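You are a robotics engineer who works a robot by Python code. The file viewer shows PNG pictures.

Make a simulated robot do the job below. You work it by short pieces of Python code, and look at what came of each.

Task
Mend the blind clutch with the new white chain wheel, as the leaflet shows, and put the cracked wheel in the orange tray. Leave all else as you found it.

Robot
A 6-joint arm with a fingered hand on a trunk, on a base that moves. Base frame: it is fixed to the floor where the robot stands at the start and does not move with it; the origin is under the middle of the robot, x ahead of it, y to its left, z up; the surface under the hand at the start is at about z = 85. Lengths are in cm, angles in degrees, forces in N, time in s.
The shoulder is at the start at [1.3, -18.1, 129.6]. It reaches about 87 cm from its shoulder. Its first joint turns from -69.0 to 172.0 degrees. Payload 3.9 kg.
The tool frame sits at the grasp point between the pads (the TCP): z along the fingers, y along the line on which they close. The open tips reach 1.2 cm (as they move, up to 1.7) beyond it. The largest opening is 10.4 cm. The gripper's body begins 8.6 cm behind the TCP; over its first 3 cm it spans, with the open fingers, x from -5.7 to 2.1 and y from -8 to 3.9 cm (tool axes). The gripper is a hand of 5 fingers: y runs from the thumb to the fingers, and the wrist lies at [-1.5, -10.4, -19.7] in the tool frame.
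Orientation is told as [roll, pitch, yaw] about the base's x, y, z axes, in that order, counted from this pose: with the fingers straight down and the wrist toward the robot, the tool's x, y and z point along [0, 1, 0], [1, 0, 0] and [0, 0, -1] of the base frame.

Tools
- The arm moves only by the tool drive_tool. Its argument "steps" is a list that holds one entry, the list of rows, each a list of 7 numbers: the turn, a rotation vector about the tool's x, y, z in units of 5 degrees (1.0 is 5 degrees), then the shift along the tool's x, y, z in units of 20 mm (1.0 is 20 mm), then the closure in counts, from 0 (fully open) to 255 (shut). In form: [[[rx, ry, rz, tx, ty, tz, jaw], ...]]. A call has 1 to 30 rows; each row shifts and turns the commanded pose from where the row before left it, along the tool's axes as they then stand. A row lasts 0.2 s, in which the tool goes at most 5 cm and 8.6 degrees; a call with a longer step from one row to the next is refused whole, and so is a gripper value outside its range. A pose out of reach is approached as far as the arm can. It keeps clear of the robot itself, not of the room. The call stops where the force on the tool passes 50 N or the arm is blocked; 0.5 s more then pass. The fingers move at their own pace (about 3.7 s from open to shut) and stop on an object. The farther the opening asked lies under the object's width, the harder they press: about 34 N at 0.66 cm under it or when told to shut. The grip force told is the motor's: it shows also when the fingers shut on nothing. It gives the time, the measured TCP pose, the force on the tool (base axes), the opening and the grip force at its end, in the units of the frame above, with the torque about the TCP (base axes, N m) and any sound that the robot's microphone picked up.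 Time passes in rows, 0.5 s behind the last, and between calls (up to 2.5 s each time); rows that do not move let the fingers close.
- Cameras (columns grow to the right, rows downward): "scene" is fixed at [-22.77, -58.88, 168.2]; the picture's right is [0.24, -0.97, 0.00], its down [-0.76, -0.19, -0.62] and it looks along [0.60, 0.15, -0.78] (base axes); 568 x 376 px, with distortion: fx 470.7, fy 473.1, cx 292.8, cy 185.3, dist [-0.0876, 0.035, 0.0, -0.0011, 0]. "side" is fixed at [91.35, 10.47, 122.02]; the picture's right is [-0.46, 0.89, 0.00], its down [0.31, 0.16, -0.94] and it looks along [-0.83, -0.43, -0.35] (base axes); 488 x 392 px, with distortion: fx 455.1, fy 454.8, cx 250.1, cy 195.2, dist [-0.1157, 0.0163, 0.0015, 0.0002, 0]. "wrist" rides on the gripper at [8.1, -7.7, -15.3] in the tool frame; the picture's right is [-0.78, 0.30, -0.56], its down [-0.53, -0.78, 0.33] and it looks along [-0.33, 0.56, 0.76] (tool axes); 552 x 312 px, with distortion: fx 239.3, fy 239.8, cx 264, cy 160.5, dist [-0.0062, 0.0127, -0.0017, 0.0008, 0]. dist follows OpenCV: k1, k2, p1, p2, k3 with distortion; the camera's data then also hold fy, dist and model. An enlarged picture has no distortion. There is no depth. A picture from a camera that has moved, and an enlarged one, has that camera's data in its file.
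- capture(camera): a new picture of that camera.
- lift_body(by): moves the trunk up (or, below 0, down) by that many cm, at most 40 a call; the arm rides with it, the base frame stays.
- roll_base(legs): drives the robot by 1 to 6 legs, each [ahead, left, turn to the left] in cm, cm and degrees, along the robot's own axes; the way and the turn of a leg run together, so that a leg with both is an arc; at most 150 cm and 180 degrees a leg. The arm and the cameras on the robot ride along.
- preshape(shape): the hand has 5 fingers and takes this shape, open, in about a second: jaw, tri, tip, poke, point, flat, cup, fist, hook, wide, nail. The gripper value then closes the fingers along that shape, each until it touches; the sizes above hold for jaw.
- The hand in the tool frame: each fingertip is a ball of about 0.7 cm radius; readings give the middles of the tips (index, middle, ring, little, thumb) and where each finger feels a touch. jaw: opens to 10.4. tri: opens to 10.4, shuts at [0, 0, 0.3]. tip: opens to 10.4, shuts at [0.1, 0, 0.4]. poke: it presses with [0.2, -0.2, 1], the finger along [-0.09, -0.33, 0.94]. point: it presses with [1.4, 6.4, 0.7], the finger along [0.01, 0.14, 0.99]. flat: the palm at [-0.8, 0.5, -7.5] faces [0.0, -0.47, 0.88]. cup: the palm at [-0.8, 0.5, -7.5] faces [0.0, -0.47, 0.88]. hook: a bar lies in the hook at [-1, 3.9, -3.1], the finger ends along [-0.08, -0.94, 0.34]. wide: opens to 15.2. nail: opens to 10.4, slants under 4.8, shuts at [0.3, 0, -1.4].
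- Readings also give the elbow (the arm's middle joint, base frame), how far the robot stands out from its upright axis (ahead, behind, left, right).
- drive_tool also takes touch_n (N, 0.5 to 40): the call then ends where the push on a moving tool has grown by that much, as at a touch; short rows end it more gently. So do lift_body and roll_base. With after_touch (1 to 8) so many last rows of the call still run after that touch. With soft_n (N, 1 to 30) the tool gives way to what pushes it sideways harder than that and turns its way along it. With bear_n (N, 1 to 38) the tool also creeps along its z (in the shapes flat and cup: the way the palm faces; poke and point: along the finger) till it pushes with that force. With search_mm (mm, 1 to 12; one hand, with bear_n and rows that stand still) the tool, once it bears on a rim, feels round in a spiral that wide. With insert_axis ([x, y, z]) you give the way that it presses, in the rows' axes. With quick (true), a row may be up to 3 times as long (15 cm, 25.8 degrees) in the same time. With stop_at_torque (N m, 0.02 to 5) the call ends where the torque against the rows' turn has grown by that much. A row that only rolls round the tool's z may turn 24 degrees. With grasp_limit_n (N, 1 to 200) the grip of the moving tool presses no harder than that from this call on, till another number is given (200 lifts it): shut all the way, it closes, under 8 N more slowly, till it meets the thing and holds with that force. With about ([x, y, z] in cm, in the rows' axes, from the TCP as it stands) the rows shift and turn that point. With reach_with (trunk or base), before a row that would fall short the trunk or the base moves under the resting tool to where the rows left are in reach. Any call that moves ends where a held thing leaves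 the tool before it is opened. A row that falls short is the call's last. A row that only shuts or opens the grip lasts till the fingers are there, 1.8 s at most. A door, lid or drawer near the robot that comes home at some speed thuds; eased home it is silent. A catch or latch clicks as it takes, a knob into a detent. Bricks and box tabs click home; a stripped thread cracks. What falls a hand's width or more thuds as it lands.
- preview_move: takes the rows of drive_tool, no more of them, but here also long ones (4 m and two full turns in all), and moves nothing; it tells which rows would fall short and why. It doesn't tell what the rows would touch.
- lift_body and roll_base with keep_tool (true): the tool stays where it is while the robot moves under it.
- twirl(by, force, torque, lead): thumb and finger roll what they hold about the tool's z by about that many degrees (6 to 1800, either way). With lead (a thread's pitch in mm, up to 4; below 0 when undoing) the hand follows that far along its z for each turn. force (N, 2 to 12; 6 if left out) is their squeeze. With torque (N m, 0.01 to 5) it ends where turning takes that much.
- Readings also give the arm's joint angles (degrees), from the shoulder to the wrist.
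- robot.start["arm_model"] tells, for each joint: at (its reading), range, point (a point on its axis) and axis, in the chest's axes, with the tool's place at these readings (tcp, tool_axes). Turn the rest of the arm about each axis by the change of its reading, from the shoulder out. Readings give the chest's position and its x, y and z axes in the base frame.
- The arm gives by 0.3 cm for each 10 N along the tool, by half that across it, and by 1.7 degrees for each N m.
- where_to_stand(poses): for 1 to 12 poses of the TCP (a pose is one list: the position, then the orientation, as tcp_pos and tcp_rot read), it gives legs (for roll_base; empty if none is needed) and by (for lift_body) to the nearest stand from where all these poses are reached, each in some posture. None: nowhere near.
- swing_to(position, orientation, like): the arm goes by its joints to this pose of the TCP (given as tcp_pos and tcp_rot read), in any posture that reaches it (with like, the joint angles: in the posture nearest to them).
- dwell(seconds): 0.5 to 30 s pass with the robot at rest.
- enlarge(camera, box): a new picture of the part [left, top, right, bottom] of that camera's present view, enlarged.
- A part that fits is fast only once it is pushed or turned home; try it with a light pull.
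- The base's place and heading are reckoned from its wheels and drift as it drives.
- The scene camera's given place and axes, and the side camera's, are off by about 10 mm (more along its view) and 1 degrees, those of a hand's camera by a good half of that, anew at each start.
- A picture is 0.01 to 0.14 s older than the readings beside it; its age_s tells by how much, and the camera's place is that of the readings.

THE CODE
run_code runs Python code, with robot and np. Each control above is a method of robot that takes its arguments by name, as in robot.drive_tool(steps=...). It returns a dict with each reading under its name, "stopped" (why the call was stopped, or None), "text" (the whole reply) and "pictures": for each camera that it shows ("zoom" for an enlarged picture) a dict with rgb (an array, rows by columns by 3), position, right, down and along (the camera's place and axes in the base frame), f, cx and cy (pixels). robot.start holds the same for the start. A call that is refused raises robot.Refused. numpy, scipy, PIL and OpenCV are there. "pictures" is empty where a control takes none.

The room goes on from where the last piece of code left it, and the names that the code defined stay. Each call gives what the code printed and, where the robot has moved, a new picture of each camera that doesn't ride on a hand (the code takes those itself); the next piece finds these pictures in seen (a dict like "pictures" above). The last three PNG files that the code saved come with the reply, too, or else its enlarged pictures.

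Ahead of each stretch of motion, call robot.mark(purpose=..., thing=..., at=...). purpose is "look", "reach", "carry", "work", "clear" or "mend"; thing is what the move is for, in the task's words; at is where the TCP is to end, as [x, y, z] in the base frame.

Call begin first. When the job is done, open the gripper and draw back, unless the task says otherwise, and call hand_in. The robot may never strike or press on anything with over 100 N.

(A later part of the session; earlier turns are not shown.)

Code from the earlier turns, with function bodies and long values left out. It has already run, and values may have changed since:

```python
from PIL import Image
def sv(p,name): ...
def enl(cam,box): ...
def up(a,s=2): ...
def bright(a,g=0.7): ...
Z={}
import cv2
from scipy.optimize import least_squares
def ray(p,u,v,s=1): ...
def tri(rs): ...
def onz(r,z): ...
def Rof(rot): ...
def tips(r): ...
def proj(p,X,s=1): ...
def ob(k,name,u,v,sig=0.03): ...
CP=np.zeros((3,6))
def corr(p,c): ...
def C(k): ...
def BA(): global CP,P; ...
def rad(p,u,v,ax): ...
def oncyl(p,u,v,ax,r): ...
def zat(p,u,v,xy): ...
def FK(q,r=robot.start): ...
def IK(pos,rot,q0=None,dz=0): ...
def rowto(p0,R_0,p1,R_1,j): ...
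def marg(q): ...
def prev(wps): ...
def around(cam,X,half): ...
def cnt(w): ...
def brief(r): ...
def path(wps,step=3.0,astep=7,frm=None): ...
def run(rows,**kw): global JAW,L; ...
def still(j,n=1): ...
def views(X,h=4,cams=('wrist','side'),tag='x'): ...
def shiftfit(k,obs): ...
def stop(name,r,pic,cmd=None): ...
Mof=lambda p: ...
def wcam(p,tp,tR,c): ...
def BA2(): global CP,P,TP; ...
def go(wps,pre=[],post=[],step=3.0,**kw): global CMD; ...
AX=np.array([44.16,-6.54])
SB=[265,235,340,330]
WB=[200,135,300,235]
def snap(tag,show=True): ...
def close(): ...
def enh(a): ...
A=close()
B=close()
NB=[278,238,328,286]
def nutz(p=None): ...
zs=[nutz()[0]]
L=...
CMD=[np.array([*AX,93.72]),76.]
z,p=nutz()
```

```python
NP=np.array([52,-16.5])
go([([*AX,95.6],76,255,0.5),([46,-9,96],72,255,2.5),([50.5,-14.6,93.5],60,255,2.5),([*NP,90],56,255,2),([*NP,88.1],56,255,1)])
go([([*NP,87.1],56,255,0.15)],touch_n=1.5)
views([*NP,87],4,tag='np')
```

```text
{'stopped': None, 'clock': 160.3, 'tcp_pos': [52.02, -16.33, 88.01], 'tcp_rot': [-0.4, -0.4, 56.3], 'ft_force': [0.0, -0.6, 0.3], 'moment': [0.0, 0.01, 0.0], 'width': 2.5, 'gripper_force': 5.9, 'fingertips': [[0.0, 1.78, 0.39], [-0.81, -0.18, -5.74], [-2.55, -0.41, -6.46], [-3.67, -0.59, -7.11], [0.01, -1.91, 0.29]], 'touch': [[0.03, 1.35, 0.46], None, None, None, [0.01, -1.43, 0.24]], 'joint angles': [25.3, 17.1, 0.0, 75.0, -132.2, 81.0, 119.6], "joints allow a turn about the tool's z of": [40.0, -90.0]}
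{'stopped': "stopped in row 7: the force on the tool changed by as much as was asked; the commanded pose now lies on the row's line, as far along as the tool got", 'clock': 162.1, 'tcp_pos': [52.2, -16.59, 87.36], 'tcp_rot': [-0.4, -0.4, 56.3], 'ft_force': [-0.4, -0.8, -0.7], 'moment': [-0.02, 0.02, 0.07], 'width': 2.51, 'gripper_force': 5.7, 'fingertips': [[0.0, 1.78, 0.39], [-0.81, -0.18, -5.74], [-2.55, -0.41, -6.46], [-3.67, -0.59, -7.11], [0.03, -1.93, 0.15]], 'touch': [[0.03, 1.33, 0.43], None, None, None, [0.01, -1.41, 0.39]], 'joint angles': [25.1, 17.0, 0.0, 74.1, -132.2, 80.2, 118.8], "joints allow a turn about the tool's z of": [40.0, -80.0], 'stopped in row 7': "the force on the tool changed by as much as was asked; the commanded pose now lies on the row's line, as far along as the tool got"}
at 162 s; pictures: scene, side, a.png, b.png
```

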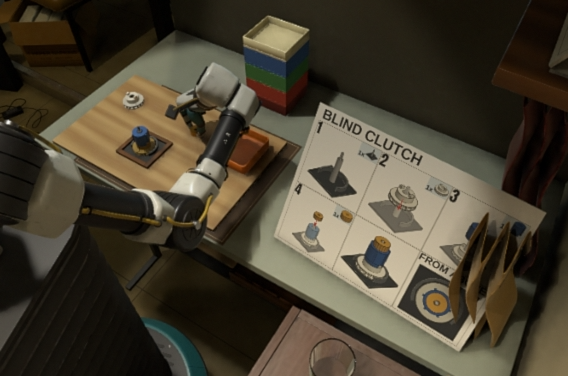

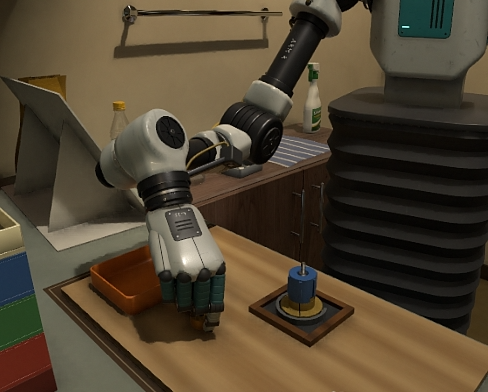

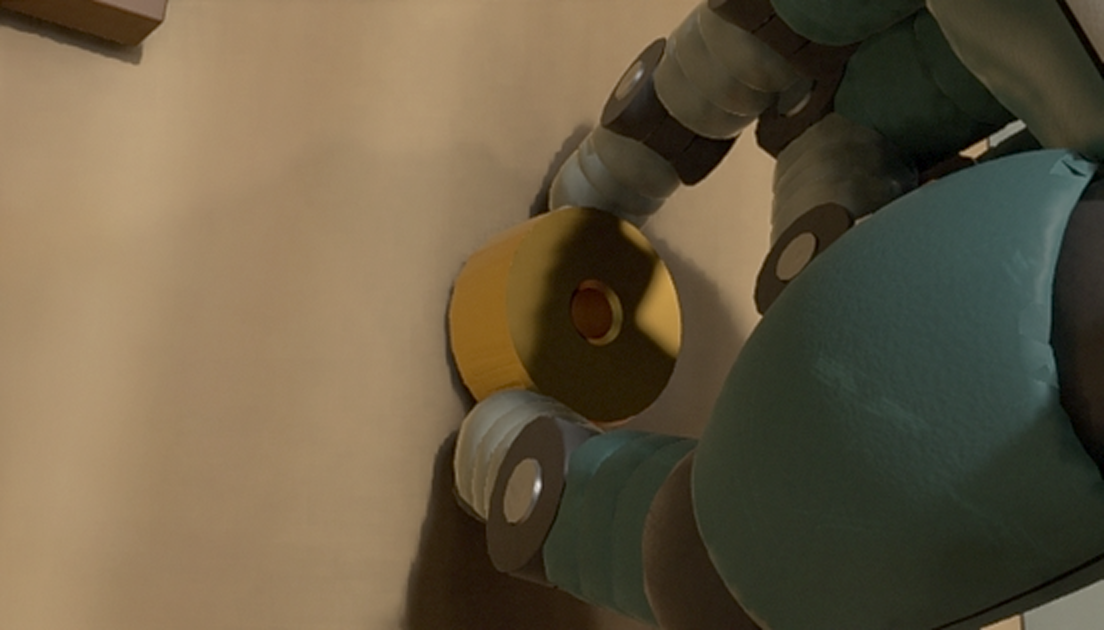

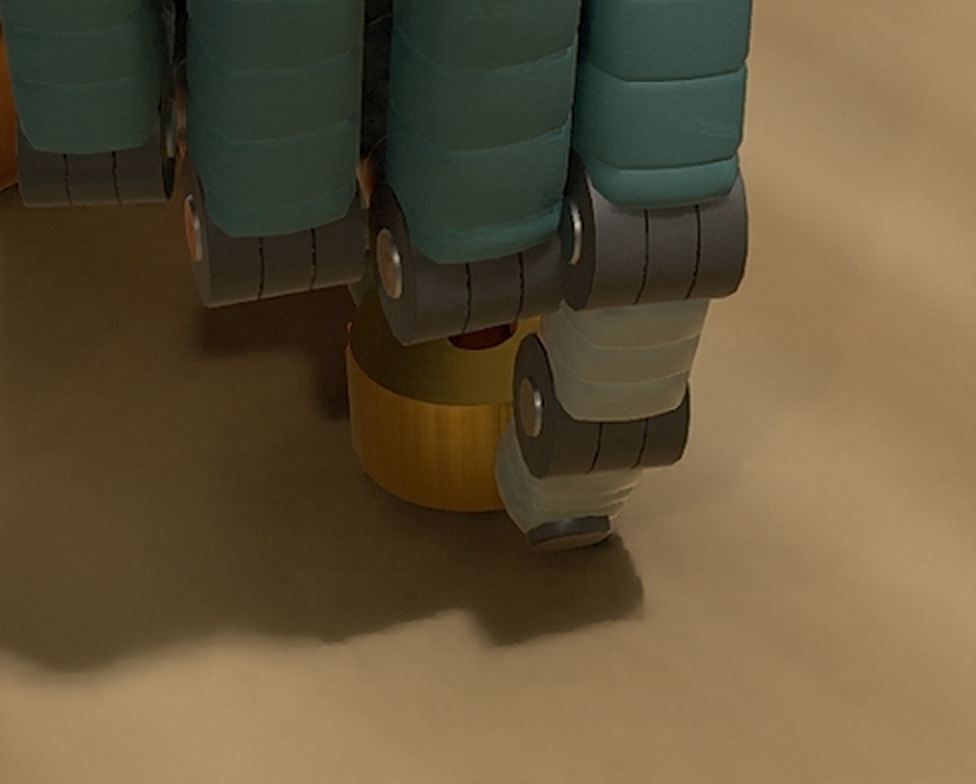

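```python
def go(wps,pre=[],post=[],step=3.0,tilt=(0,0),**kw):
    global CMD
    r=run(pre+path(wps,step=step,frm=(CMD[0],[*tilt,CMD[1]]))+post,**kw)
    CMD=[np.array(wps[-1][0],float),wps[-1][1]]
    if r['stopped']: CMD[0][2]=r['tcp_pos'][2]+0.05
    return r
CMD=[np.array([*NP,87.41]),56.2]
robot.mark(purpose='clear',thing='nut of the blind clutch',at=[*NP,91])
run(still(cnt(4),1))
robot.mark(purpose='reach',thing='blue drum of the blind clutch',at=[*AX,91.8])
go([([*NP,90],55,cnt(4.2),1.3),([50.5,-14.5,94.5],50,cnt(5.2),2.5),([46.5,-9.5,96.3],43,cnt(5.2),2.5),([*AX,95.5],40,cnt(5.2),1.5),([*AX,91.85],40,cnt(5.2),1.)],tilt=(-.3,-.3))
snap('d0')
```

```text
{'stopped': None, 'clock': 163.6, 'tcp_pos': [51.97, -16.35, 87.34], 'tcp_rot': [-0.4, -0.4, 56.4], 'ft_force': [0.0, -0.2, -0.2], 'mean force': [0.19, 0.08, 0.32], 'moment': [0.0, -0.01, 0.01], 'width': 4.13, 'gripper_force': 0.0, 'fingertips': [[-0.07, 2.64, 0.36], [-1.0, -0.32, -4.88], [-2.51, -0.68, -5.56], [-3.69, -0.82, -6.19], [-0.06, -2.82, 0.32]], 'joint angles': [25.2, 16.8, 0.0, 74.0, -132.3, 80.2, 118.8], "joints allow a turn about the tool's z of": [40.0, -80.0]}
{'stopped': None, 'clock': 167.2, 'tcp_pos': [44.24, -6.58, 91.97], 'tcp_rot': [0.3, 0.1, 40.3], 'ft_force': [-0.4, 0.1, 1.0], 'moment': [0.0, -0.01, 0.01], 'width': 5.03, 'gripper_force': 0.1, 'fingertips': [[-0.04, 3.22, 0.46], [-1.0, -0.32, -4.88], [-2.51, -0.68, -5.56], [-3.69, -0.82, -6.19], [-0.07, -3.43, 0.22]], 'joint angles': [11.5, 3.9, 0.0, 108.0, -153.5, 88.7, 146.7], "joints allow a turn about the tool's z of": [10.0, -70.0]}
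at 167 s; pictures: scene, side, a.png, b.png
```

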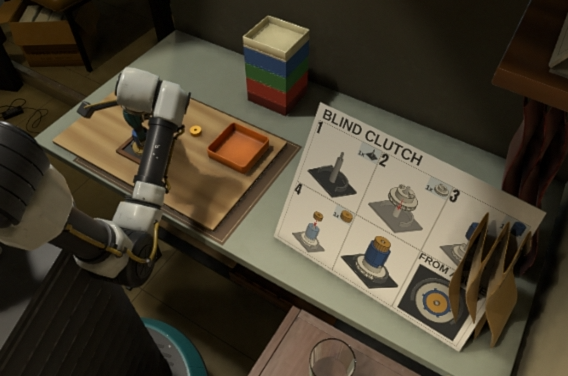

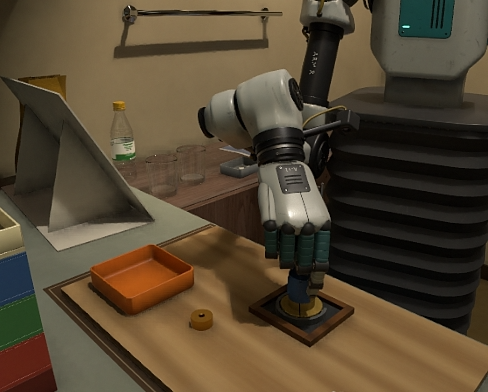

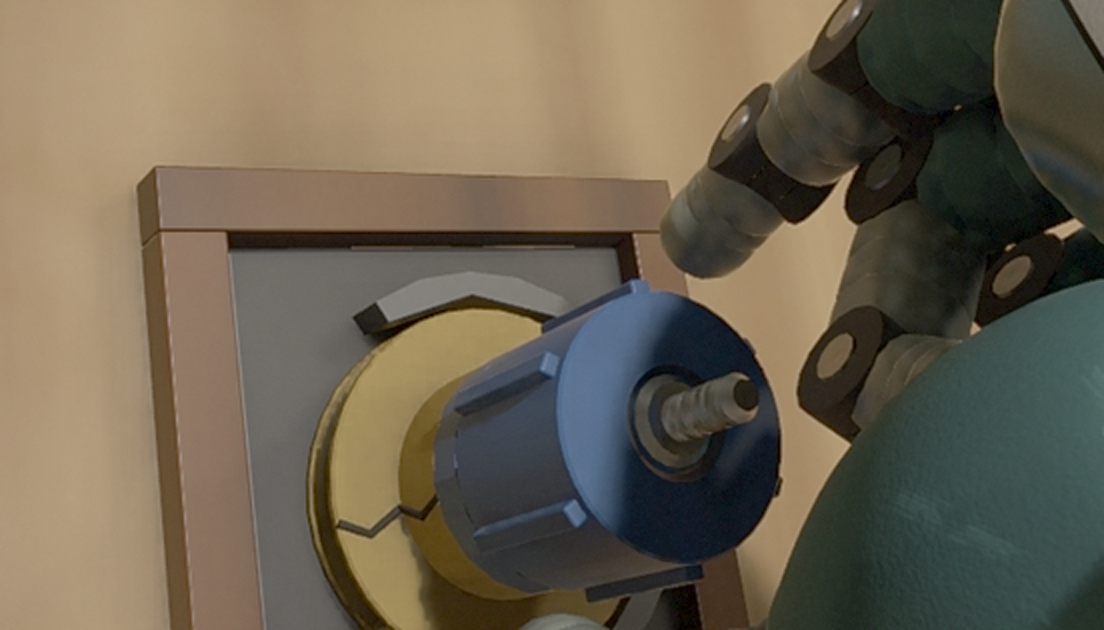

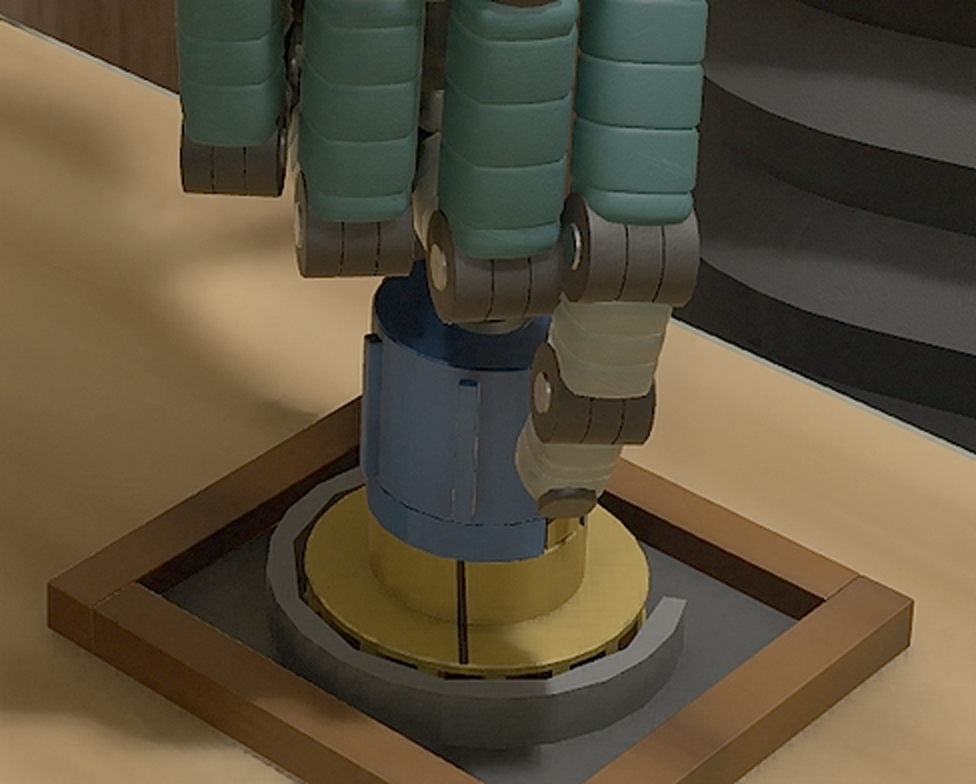

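```python
def TC(k): return wcam(Z[k],np.zeros(3),np.eye(3),CP[2])   # wrist camera in tool frame
def intool(k,u,v,z): return onz(ray(TC(k),u,v,2),z)
def locate(k,obs,rot=None):
    R=Rof(rot or L['tcp_rot'])
    s=least_squares(lambda t: np.concatenate([proj(wcam(Z[k],t,R,CP[2]),P[n],2)[0]-uv for n,uv in obs.items()]),np.array(L['tcp_pos'])); return s.x,s.fun
t,e=locate('wr_d0',dict(fC=(157,167),fD=(667,181))); print(t,e)
print('pin',intool('wr_d0',746,395,t[2]-93.74)); c=intool('wr_d0',674,425,t[2]-92.33); print('drum',c)
for q in [(639,286),(549,364),(574,514)]:
    X=intool('wr_d0',*q,t[2]-92.2)-c; W_=Rof(L['tcp_rot'])@X; print(X,np.degrees(np.arctan2(W_[1],W_[0])))
print('nut n7',intool('wr_n7',677,428,-0.25),'n1',intool('wr_n1',664,408,-.3))
```

```text
[44.07 -6.52 92.07] [-0.    0.12  0.   -0.14]
pin [-0.16  0.12 -1.67]
drum [-0.12  0.01 -0.26]
[1.06 1.54 0.13] 74.88259360230133
[ 1.87 -0.12  0.13] 133.95199471192265
[ 0.86 -1.65  0.13] -167.1825382798003
nut n7 [-0.19  0.01 -0.25] n1 [ 0.11  0.13 -0.3 ]
at 167 s; pictures: none, as the robot has not moved
```

```python
AX=np.array([44.24,-6.59])
go([([*AX,91.75],42,cnt(4.6))],post=still(255,3),grasp_limit_n=7,tilt=(.2,.05))
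snap('d1',False)
robot.mark(purpose='carry',thing='blue drum of the blind clutch',at=[56,-9,89.1])
go([([*AX,92.5],42,255,.25)],post=still(255,2))
snap('d2')
```

```text
{'stopped': None, 'clock': 169.3, 'tcp_pos': [44.29, -6.52, 91.81], 'tcp_rot': [-0.1, 0.2, 41.6], 'ft_force': [0.3, 0.1, -0.1], 'mean force': [-0.24, -0.28, 0.1], 'moment': [0.03, -0.03, 0.0], 'width': 2.85, 'gripper_force': 7.3, 'fingertips': [[0.01, 2.12, 0.4], [-0.89, -0.44, -5.54], [-2.46, -0.66, -6.29], [-3.58, -0.77, -6.83], [-0.01, -2.17, 0.25]], 'touch': [[0.06, 1.8, 0.43], None, None, None, [-0.08, -1.71, 0.36]], 'joint angles': [11.9, 4.0, 0.0, 107.3, -152.9, 88.9, 145.2], "joints allow a turn about the tool's z of": [10.0, -60.0]}
{'stopped': None, 'clock': 170.5, 'tcp_pos': [44.23, -6.62, 92.5], 'tcp_rot': [-0.1, 0.2, 41.6], 'ft_force': [-0.3, 0.4, -0.9], 'mean force': [-0.68, 0.53, -0.37], 'moment': [-0.01, -0.01, -0.04], 'width': 2.77, 'gripper_force': 7.0, 'fingertips': [[0.01, 2.12, 0.4], [-0.91, -0.25, -5.95], [-2.46, -0.36, -6.66], [-3.69, -0.67, -7.03], [-0.02, -2.32, 0.28]], 'touch': [[0.13, 1.82, 0.44], None, None, None, [-0.09, -1.67, 0.34]], 'joint angles': [12.5, 4.1, 0.0, 108.0, -152.8, 90.1, 145.8], "joints allow a turn about the tool's z of": [10.0, -60.0]}
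at 171 s; pictures: scene, side, a.png, b.png
```

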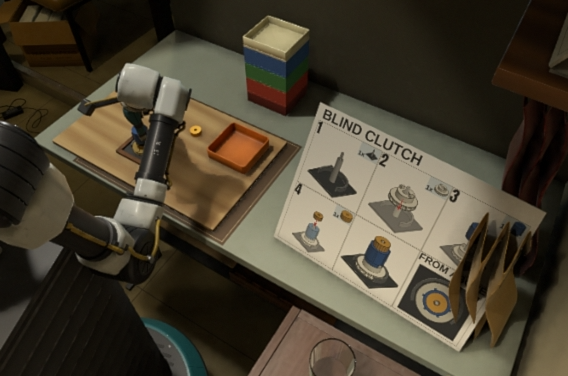

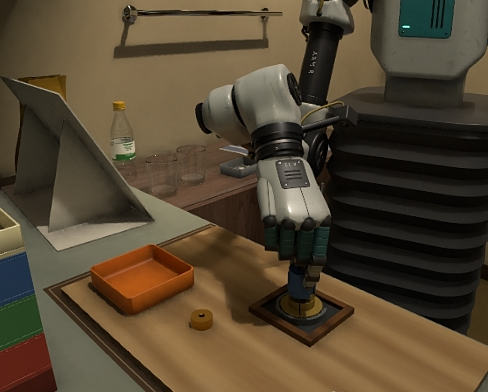

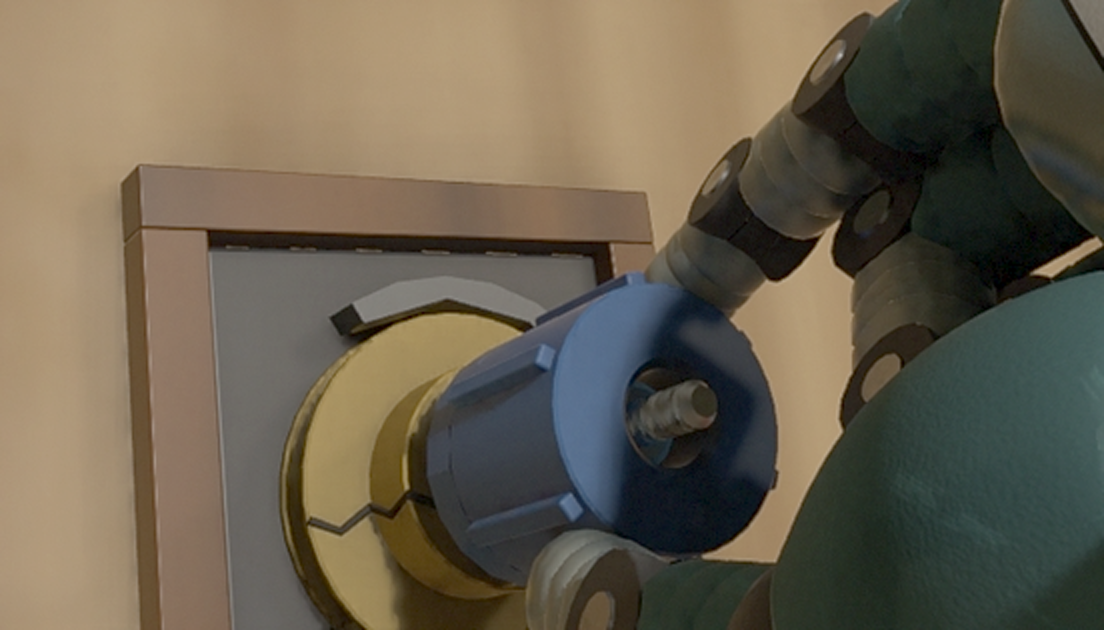

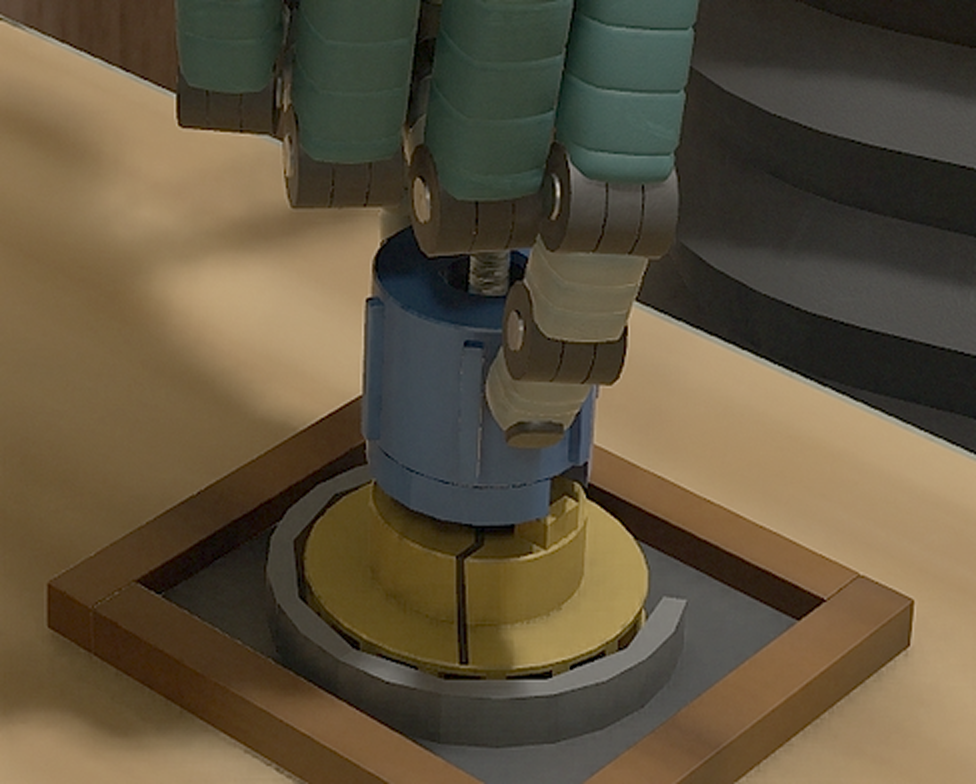

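```python
go([([*AX,97.4],42,255,.5)])
SB2=[262,205,345,335]
def snap(tag,show=True,sb=None,wb=None):
    Z['wr_'+tag]=enl('wrist',wb or WB); Z['si_'+tag]=enl('side',sb or SB)
    if show:
        Image.fromarray(up(bright(Z['wr_'+tag]['rgb'],.6))).save('a.png'); Image.fromarray(up(bright(Z['si_'+tag]['rgb'],.6))).save('b.png')
WB2=[190,165,310,265]
snap('d3',sb=SB2,wb=WB2)
```

```text
{'stopped': None, 'clock': 172.9, 'tcp_pos': [44.45, -6.5, 97.43], 'tcp_rot': [-0.1, 0.3, 42.3], 'ft_force': [-1.2, 0.2, -0.5], 'moment': [-0.05, 0.02, 0.0], 'width': 2.77, 'gripper_force': 6.6, 'fingertips': [[0.01, 2.12, 0.4], [-0.91, -0.25, -5.95], [-2.46, -0.36, -6.66], [-3.69, -0.67, -7.03], [0.09, -2.18, 0.33]], 'touch': [[0.04, 1.8, 0.44], None, None, None, [-0.07, -1.68, 0.31]], 'joint angles': [17.6, 4.5, 0.0, 111.6, -151.8, 98.1, 149.3], "joints allow a turn about the tool's z of": [10.0, -50.0]}
at 173 s; pictures: scene, side, a.png, b.png
```

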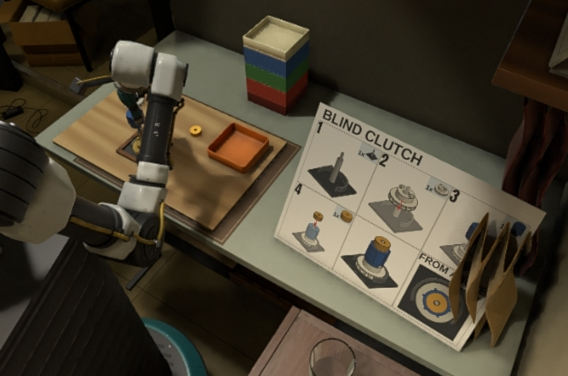

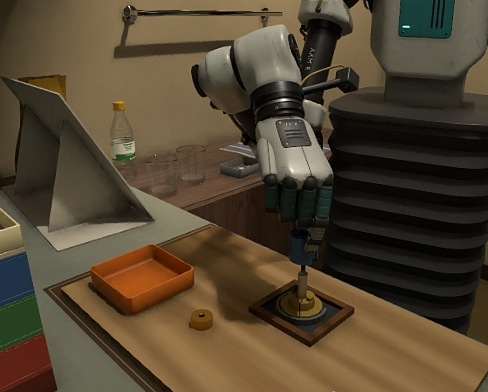

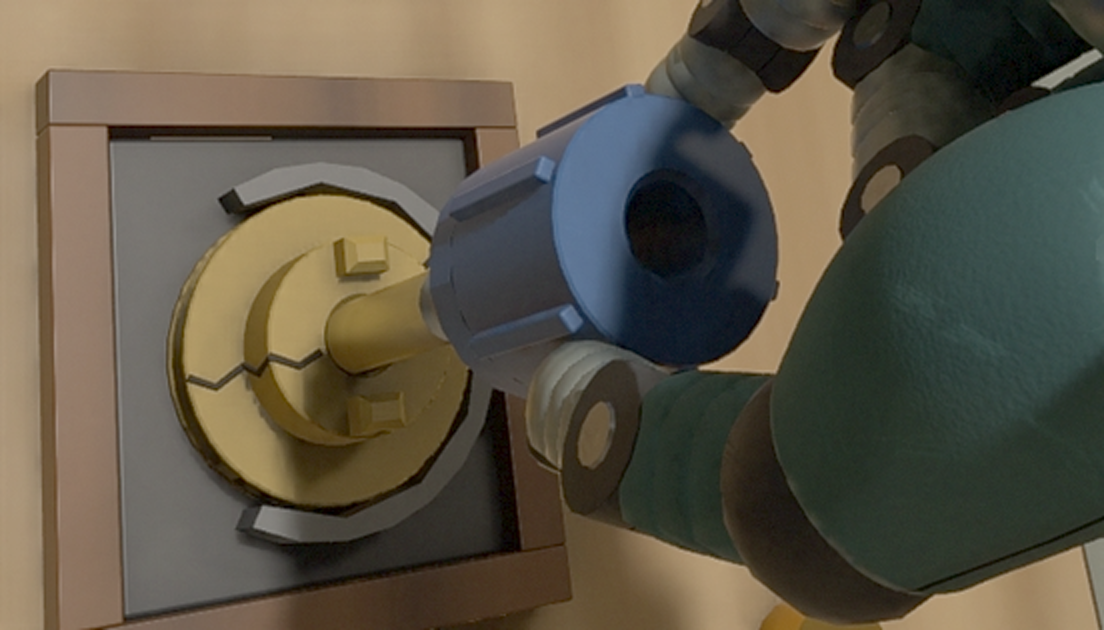

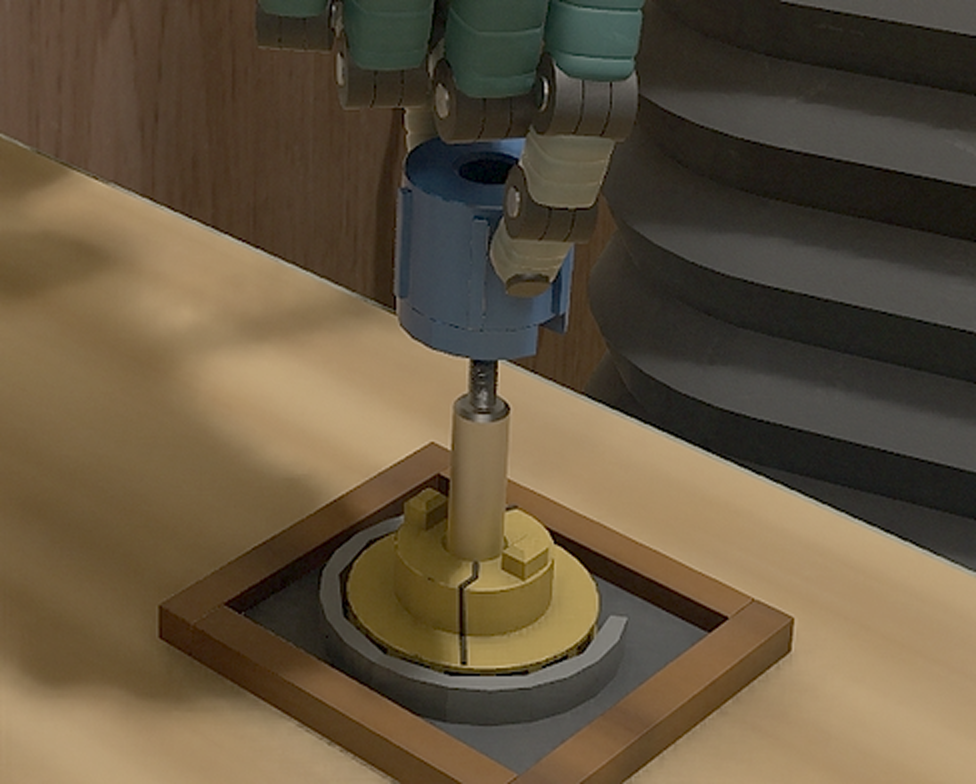

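```python
DP=np.array([55.5,-9])
go([([46.5,-7,97.6],42,255,1.3),([52.5,-8.3,95.5],42,255,2.2),([*DP,92],42,255,1.7),([*DP,89.7],42,255,.8)])
go([([*DP,88.7],42,255,0.15)],touch_n=1.5)
snap('d4',sb=[200,315,285,390],wb=WB2)
```

```text
{'stopped': None, 'clock': 175.5, 'tcp_pos': [55.61, -8.79, 89.69], 'tcp_rot': [0.0, 0.4, 42.3], 'ft_force': [-0.2, 0.3, -0.1], 'moment': [-0.01, -0.03, -0.02], 'width': 2.77, 'gripper_force': 7.1, 'fingertips': [[0.01, 2.12, 0.4], [-0.91, -0.25, -5.95], [-2.46, -0.36, -6.66], [-3.69, -0.67, -7.03], [0.09, -2.18, 0.33]], 'touch': [[0.11, 1.77, 0.42], None, None, None, [-0.09, -1.72, 0.33]], 'joint angles': [28.6, 5.7, 0.0, 77.5, -150.1, 78.2, 137.3], "joints allow a turn about the tool's z of": [20.0, -70.0]}
{'stopped': "stopped in row 7: the force on the tool changed by as much as was asked; the commanded pose now lies on the row's line, as far along as the tool got", 'clock': 177.3, 'tcp_pos': [55.77, -9.0, 89.19], 'tcp_rot': [-0.1, 0.4, 42.3], 'ft_force': [0.3, -0.2, -0.3], 'moment': [0.02, 0.01, 0.01], 'width': 2.74, 'gripper_force': 7.4, 'fingertips': [[0.01, 2.12, 0.4], [-0.91, -0.25, -5.95], [-2.46, -0.36, -6.66], [-3.69, -0.67, -7.03], [-0.04, -2.35, 0.33]], 'touch': [[0.12, 1.74, 0.39], None, None, None, [-0.16, -1.75, 0.26]], 'joint angles': [28.5, 5.7, 0.0, 76.6, -150.0, 77.4, 136.8], "joints allow a turn about the tool's z of": [20.0, -70.0], 'stopped in row 7': "the force on the tool changed by as much as was asked; the commanded pose now lies on the row's line, as far along as the tool got"}
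at 177 s; pictures: scene, side, a.png, b.png
```

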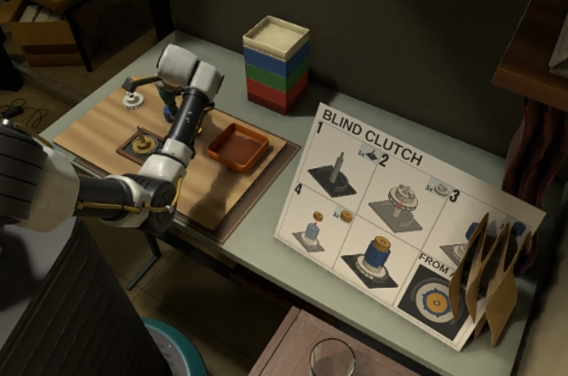

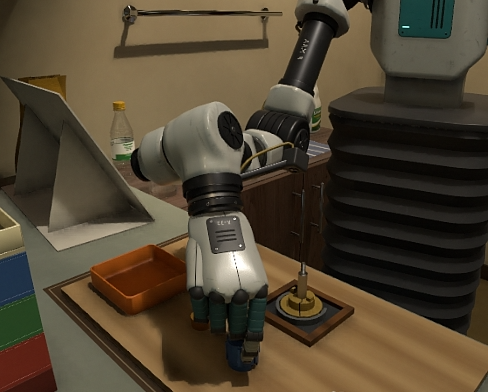

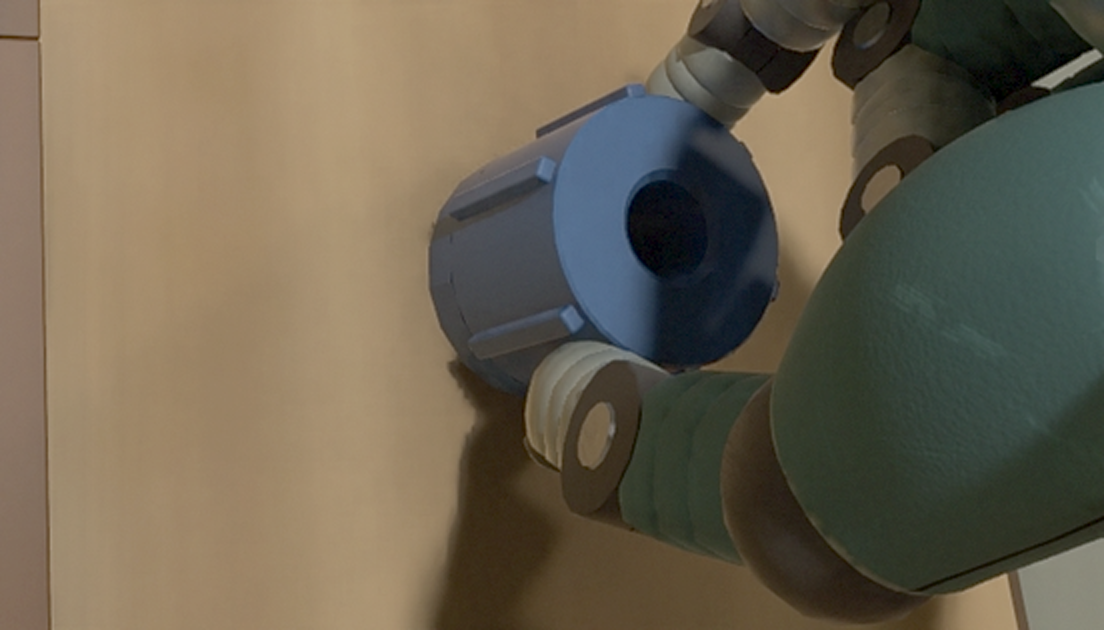

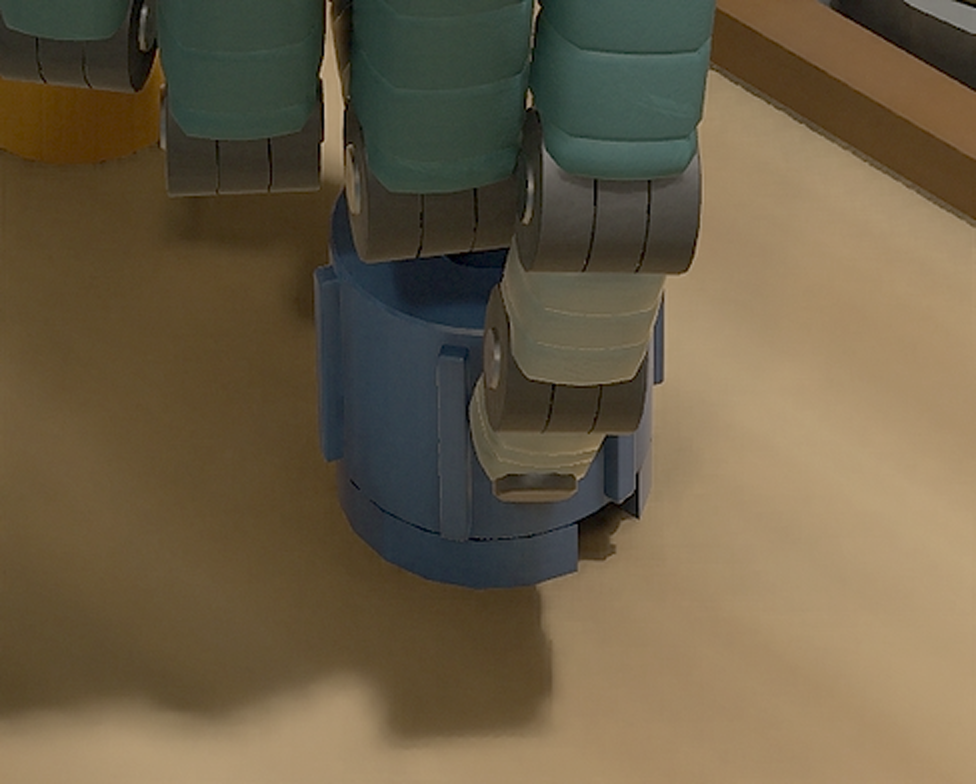

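```python
CMD[0][2]=89.12
robot.mark(purpose='clear',thing='blue drum of the blind clutch',at=[*DP,92])
run(still(cnt(5.2),1)); snap('d5',False,sb=[200,315,285,390],wb=WB2)
robot.mark(purpose='reach',thing='cracked wheel',at=[*AX,88.9])
go([([*DP,92,],42,cnt(5.4),1.5),([53,-8.5,95.5],44,cnt(7),2.2),([47,-7.2,96.5],48,cnt(9),2.2),([*AX,96],50,0,1.5)],tilt=(0,.25))
L=robot.preshape(shape='tri'); brief(L)
go([([*AX,91.],50,cnt(5.2),.6)])
snap('w0',wb=WB2)
```

```text
{'stopped': None, 'clock': 178.8, 'tcp_pos': [55.77, -8.99, 89.18], 'tcp_rot': [-0.1, 0.4, 42.3], 'ft_force': [0.5, 0.1, 0.5], 'mean force': [-0.18, 0.05, 0.29], 'moment': [0.01, 0.0, 0.01], 'width': 5.31, 'gripper_force': 0.1, 'fingertips': [[-0.1, 3.28, 0.42], [-0.89, -0.29, -4.72], [-2.51, -0.7, -5.53], [-3.67, -0.79, -6.3], [0.06, -3.37, 0.29]], 'joint angles': [28.5, 5.7, 0.0, 76.7, -150.0, 77.4, 136.8], "joints allow a turn about the tool's z of": [20.0, -70.0]}
{'stopped': None, 'clock': 181.1, 'tcp_pos': [44.15, -6.52, 96.13], 'tcp_rot': [-0.4, -0.3, 50.0], 'ft_force': [0.2, -0.9, -1.3], 'moment': [-0.02, -0.01, 0.01], 'width': 9.98, 'gripper_force': 0.0, 'fingertips': [[0.07, 5.44, 0.46], [-0.89, -0.34, -4.76], [-2.45, -0.68, -5.5], [-3.52, -0.85, -6.11], [0.01, -6.02, 0.17]], 'joint angles': [17.2, 5.7, 0.0, 108.2, -146.8, 96.7, 141.7], "joints allow a turn about the tool's z of": [20.0, -50.0]}
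{'stopped': None, 'clock': 182.0, 'tcp_pos': [44.36, -6.64, 96.05], 'tcp_rot': [-0.2, -0.2, 50.0], 'ft_force': [0.0, -0.1, -0.2], 'moment': [-0.01, 0.02, 0.0], 'width': 9.97, 'gripper_force': 0.0, 'fingertips': [[0.84, 5.85, 0.32], [-0.87, 5.38, 0.39], [-2.45, -0.68, -5.5], [-3.52, -0.85, -6.11], [0.01, -6.02, 0.17]], 'joint angles': [17.2, 5.7, 0.0, 108.0, -146.8, 96.6, 141.7]}
{'stopped': None, 'clock': 184.2, 'tcp_pos': [44.3, -6.6, 91.09], 'tcp_rot': [-0.1, -0.2, 50.0], 'ft_force': [0.0, -0.3, -0.8], 'moment': [-0.01, 0.03, 0.0], 'width': 5.17, 'gripper_force': 0.1, 'fingertips': [[0.92, 3.22, 0.36], [-0.91, 3.32, 0.35], [-2.45, -0.68, -5.5], [-3.52, -0.85, -6.11], [-0.03, -3.32, 0.3]], 'joint angles': [12.8, 5.3, 0.0, 103.2, -147.5, 88.8, 137.0], "joints allow a turn about the tool's z of": [20.0, -60.0]}
at 184 s; pictures: scene, side, a.png, b.png
```

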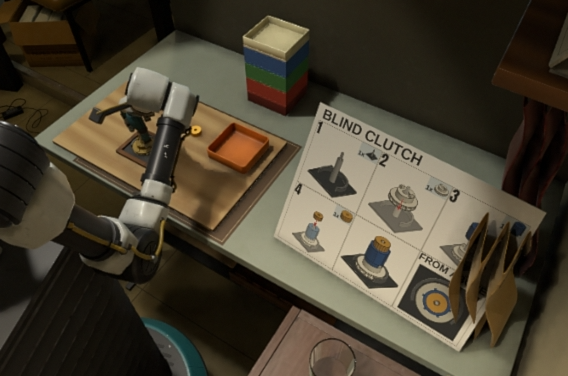

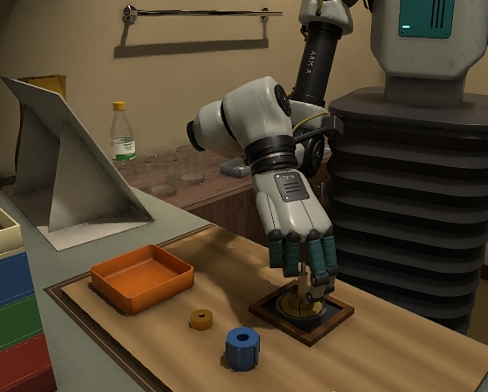

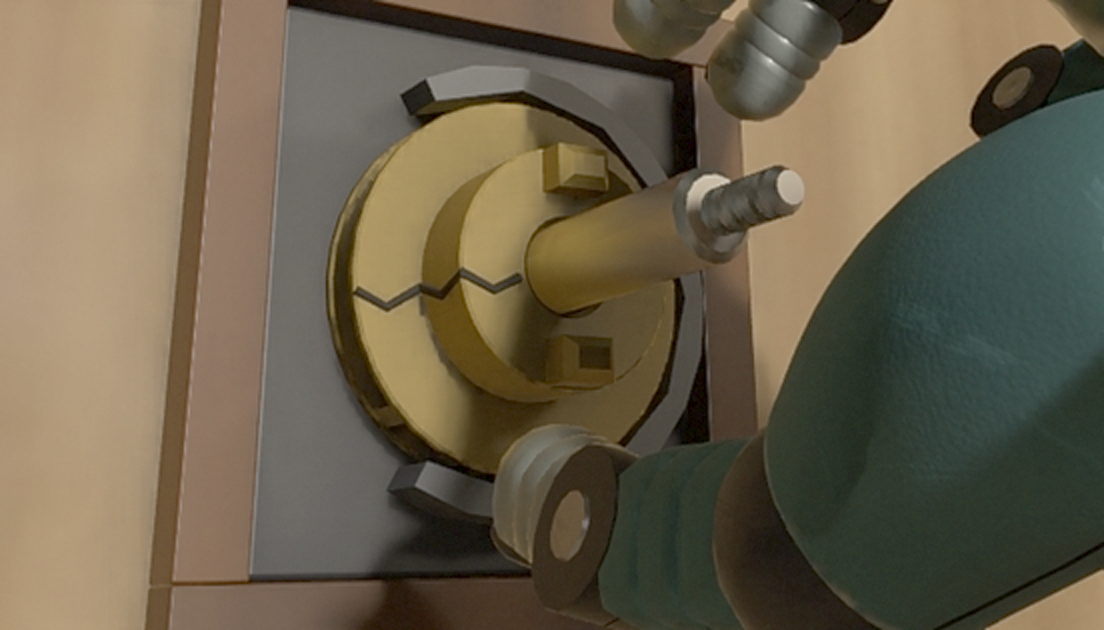

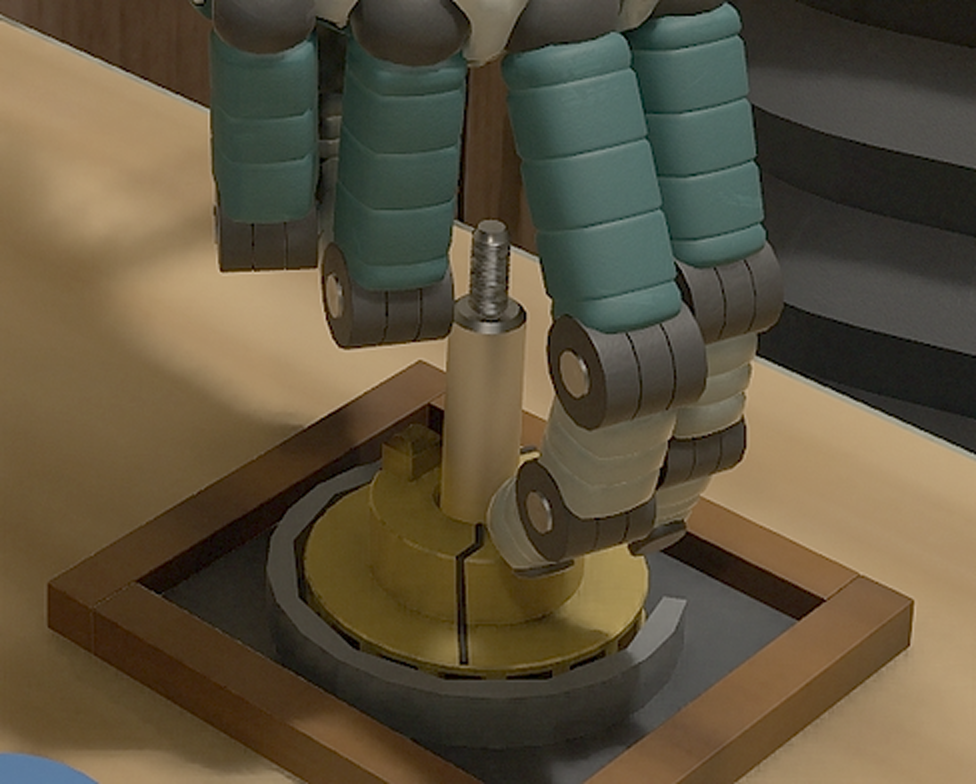

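```python
Z['wr_w0f']=enl('wrist',[185,140,300,275]); Image.fromarray(up(bright(Z['wr_w0f']['rgb'],.6))).save('a.png')
for zz in (91.0,91.1,91.2): print(zz,intool('wr_w0',790,187,zz-93.74), (intool('wr_w0',590,164,zz-89.42)+intool('wr_w0',595,356,zz-89.42))/2)
p=C('si_w0'); X=onz(ray(p,491,227,2),93.74); print(X)
ax=P['pin'][:2]
print(rad(p,491,227,ax),[rad(p,*q,ax) for q in [(447,400),(523,400),(472,270),(509,270),(371,520),(584,520),(305,560),(649,560)]])
for n,q,r in [('hubtop',(490,563),1.65),('hubbot',(490,625),1.65),('fl',(485,668),2.67),('shoulder',(487,333),.57)]: print(n,oncyl(p,*q,ax,r))
```

```text
91.0 [ 0.    0.03 -2.74] [-0.03  0.06  1.58]
91.1 [-0.06  0.1  -2.64] [-0.08  0.11  1.68]
91.2 [-0.13  0.16 -2.54] [-0.13  0.15  1.78]
[44.25 -6.52 93.74]
-0.05723684946823937 [np.float64(-0.6115402364670519), np.float64(0.5489818146319276), np.float64(-0.3143166732266529), np.float64(0.24241969306393152), np.float64(-1.7184874476176741), np.float64(1.578418034626699), np.float64(-2.733855178599823), np.float64(2.6103089618136934)]
hubtop (np.float64(88.87), np.float64(25.2))
hubbot (np.float64(87.75), np.float64(26.7))
fl (np.float64(87.71), np.float64(23.0))
shoulder (np.float64(92.23), np.float64(15.2))
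at 184 s; pictures: a.png
```

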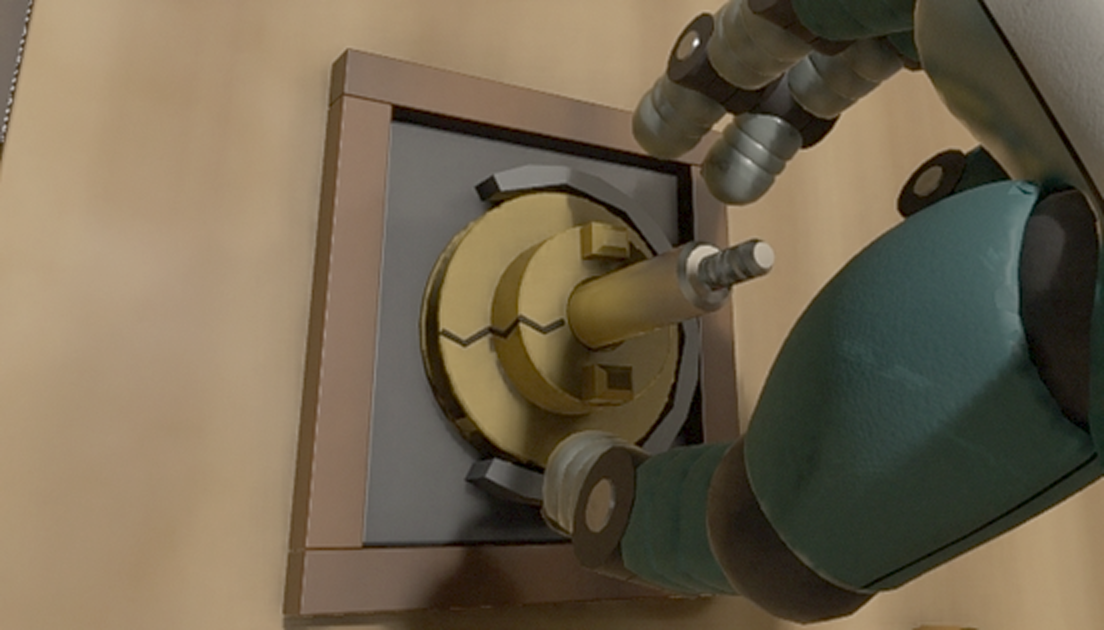

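```python
print(locate('wr_w0f',dict(fC=(347,49),fB=(300,615))))
go([([*AX,88.78],50,cnt(4.6),.6)],post=still(cnt(4.6),1)+still(255,3),grasp_limit_n=8)
snap('w1',False,wb=WB2)
robot.mark(purpose='carry',thing='cracked wheel',at=[48.6,-28.7,88.7])
go([([*AX,89.4],50,255,.2)],post=still(255,2))
snap('w2',wb=WB2)
```

```text
(array([44.19, -6.6 , 91.09]), array([-0.39, -0.03,  0.32,  0.03]))
{'stopped': None, 'clock': 187.2, 'tcp_pos': [44.29, -6.63, 88.64], 'tcp_rot': [-0.2, -0.2, 50.0], 'ft_force': [-0.8, -0.7, 0.0], 'mean force': [0.26, 0.09, 0.71], 'moment': [0.0, -0.02, -0.04], 'width': 3.09, 'gripper_force': 4.1, 'fingertips': [[0.86, 2.07, 0.44], [-0.9, 2.29, 0.35], [-2.53, -0.77, -6.2], [-3.62, -0.8, -6.67], [-0.09, -2.11, 0.34]], 'touch': [[0.76, 1.66, 0.51], None, None, None, [0.06, -1.9, 0.45]], 'joint angles': [11.3, 5.0, 0.0, 100.7, -147.7, 85.3, 134.9], "joints allow a turn about the tool's z of": [20.0, -60.0]}
{'stopped': None, 'clock': 188.5, 'tcp_pos': [44.31, -6.58, 89.39], 'tcp_rot': [-0.2, -0.2, 50.0], 'ft_force': [-0.8, -0.5, -1.3], 'mean force': [-0.32, 0.57, -0.12], 'moment': [0.01, -0.01, -0.03], 'width': 3.09, 'gripper_force': 4.9, 'fingertips': [[0.86, 2.07, 0.44], [-0.9, 2.29, 0.35], [-2.52, -0.56, -6.33], [-3.67, -0.75, -6.77], [-0.09, -2.11, 0.34]], 'touch': [[0.69, 1.61, 0.43], None, None, None, [0.11, -1.71, 0.39]], 'joint angles': [11.7, 5.1, 0.0, 101.4, -147.6, 86.3, 135.5], "joints allow a turn about the tool's z of": [20.0, -60.0]}
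at 189 s; pictures: scene, side, a.png, b.png
```

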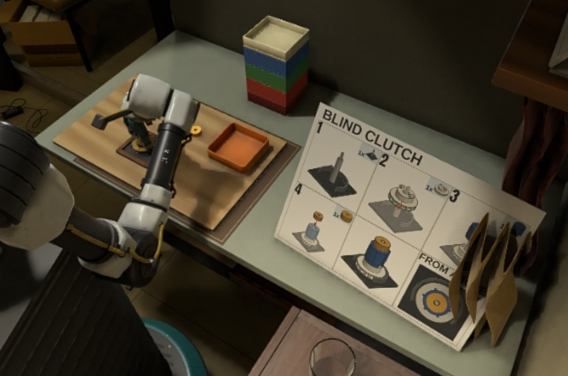

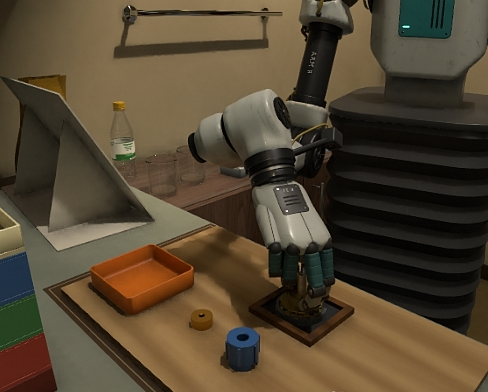

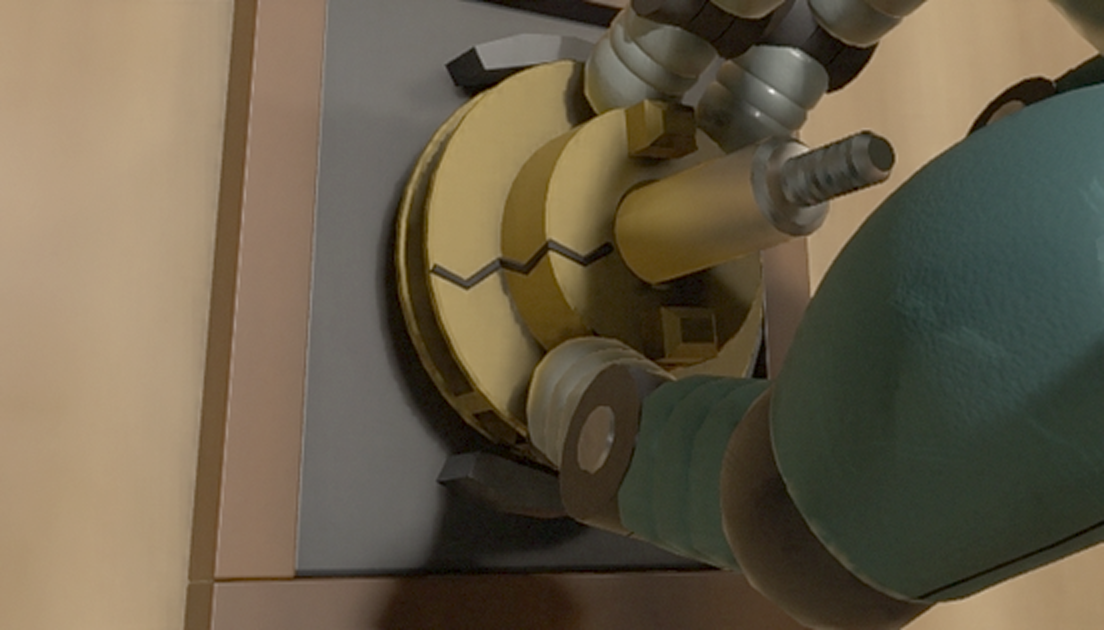

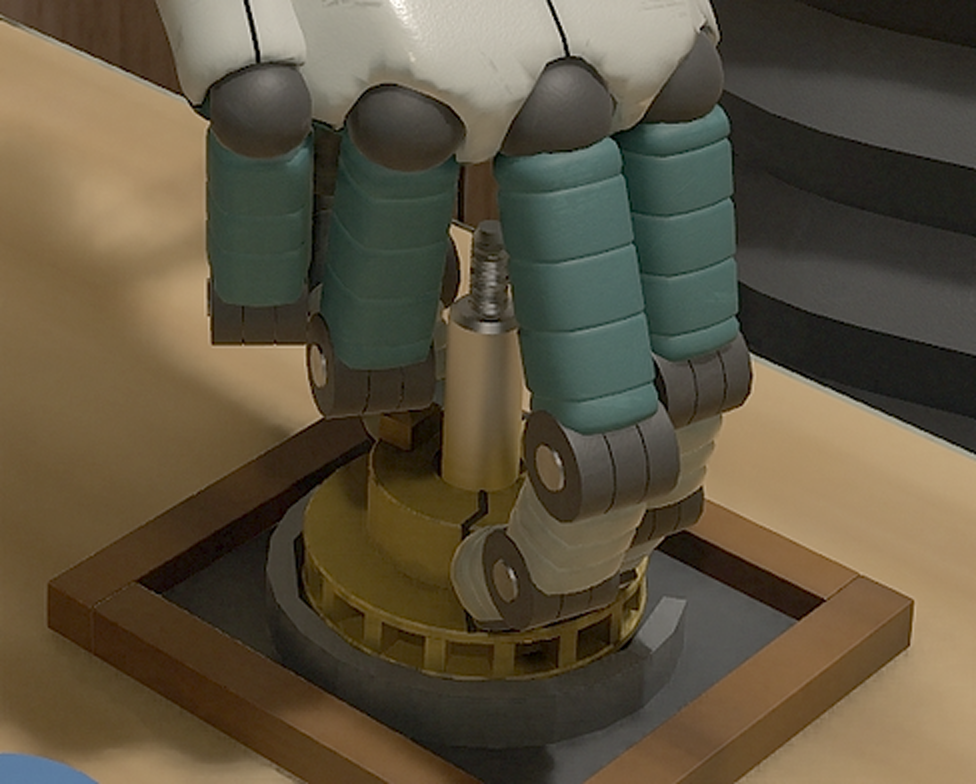

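```python
go([([*AX,92.5],50,255,.5)],grasp_limit_n=12)
snap('w3',False,sb=SB2,wb=WB2)
if L['ft_force'][2]>-2.0 and np.hypot(*L['ft_force'][:2])<3: pass
Image.fromarray(up(bright(Z['wr_w3']['rgb'],.6))).save('a.png'); Image.fromarray(up(bright(Z['si_w3']['rgb'],.6))).save('b.png')
```

```text
{'stopped': None, 'clock': 190.4, 'tcp_pos': [44.36, -6.64, 92.54], 'tcp_rot': [-0.2, -0.2, 50.0], 'ft_force': [-1.1, -0.5, -0.4], 'moment': [-0.01, 0.01, -0.01], 'width': 2.59, 'gripper_force': 11.6, 'fingertips': [[0.86, 2.09, 0.45], [-0.97, 2.1, 0.27], [-2.54, -0.42, -6.52], [-3.65, -0.53, -7.05], [0.02, -2.12, 0.36]], 'touch': [[0.75, 1.58, 0.37], [-0.74, 1.62, 0.28], None, None, [0.1, -1.59, 0.34]], 'joint angles': [14.2, 5.4, 0.0, 104.6, -147.4, 91.1, 138.4], "joints allow a turn about the tool's z of": [20.0, -50.0]}
at 190 s; pictures: scene, side, a.png, b.png
```

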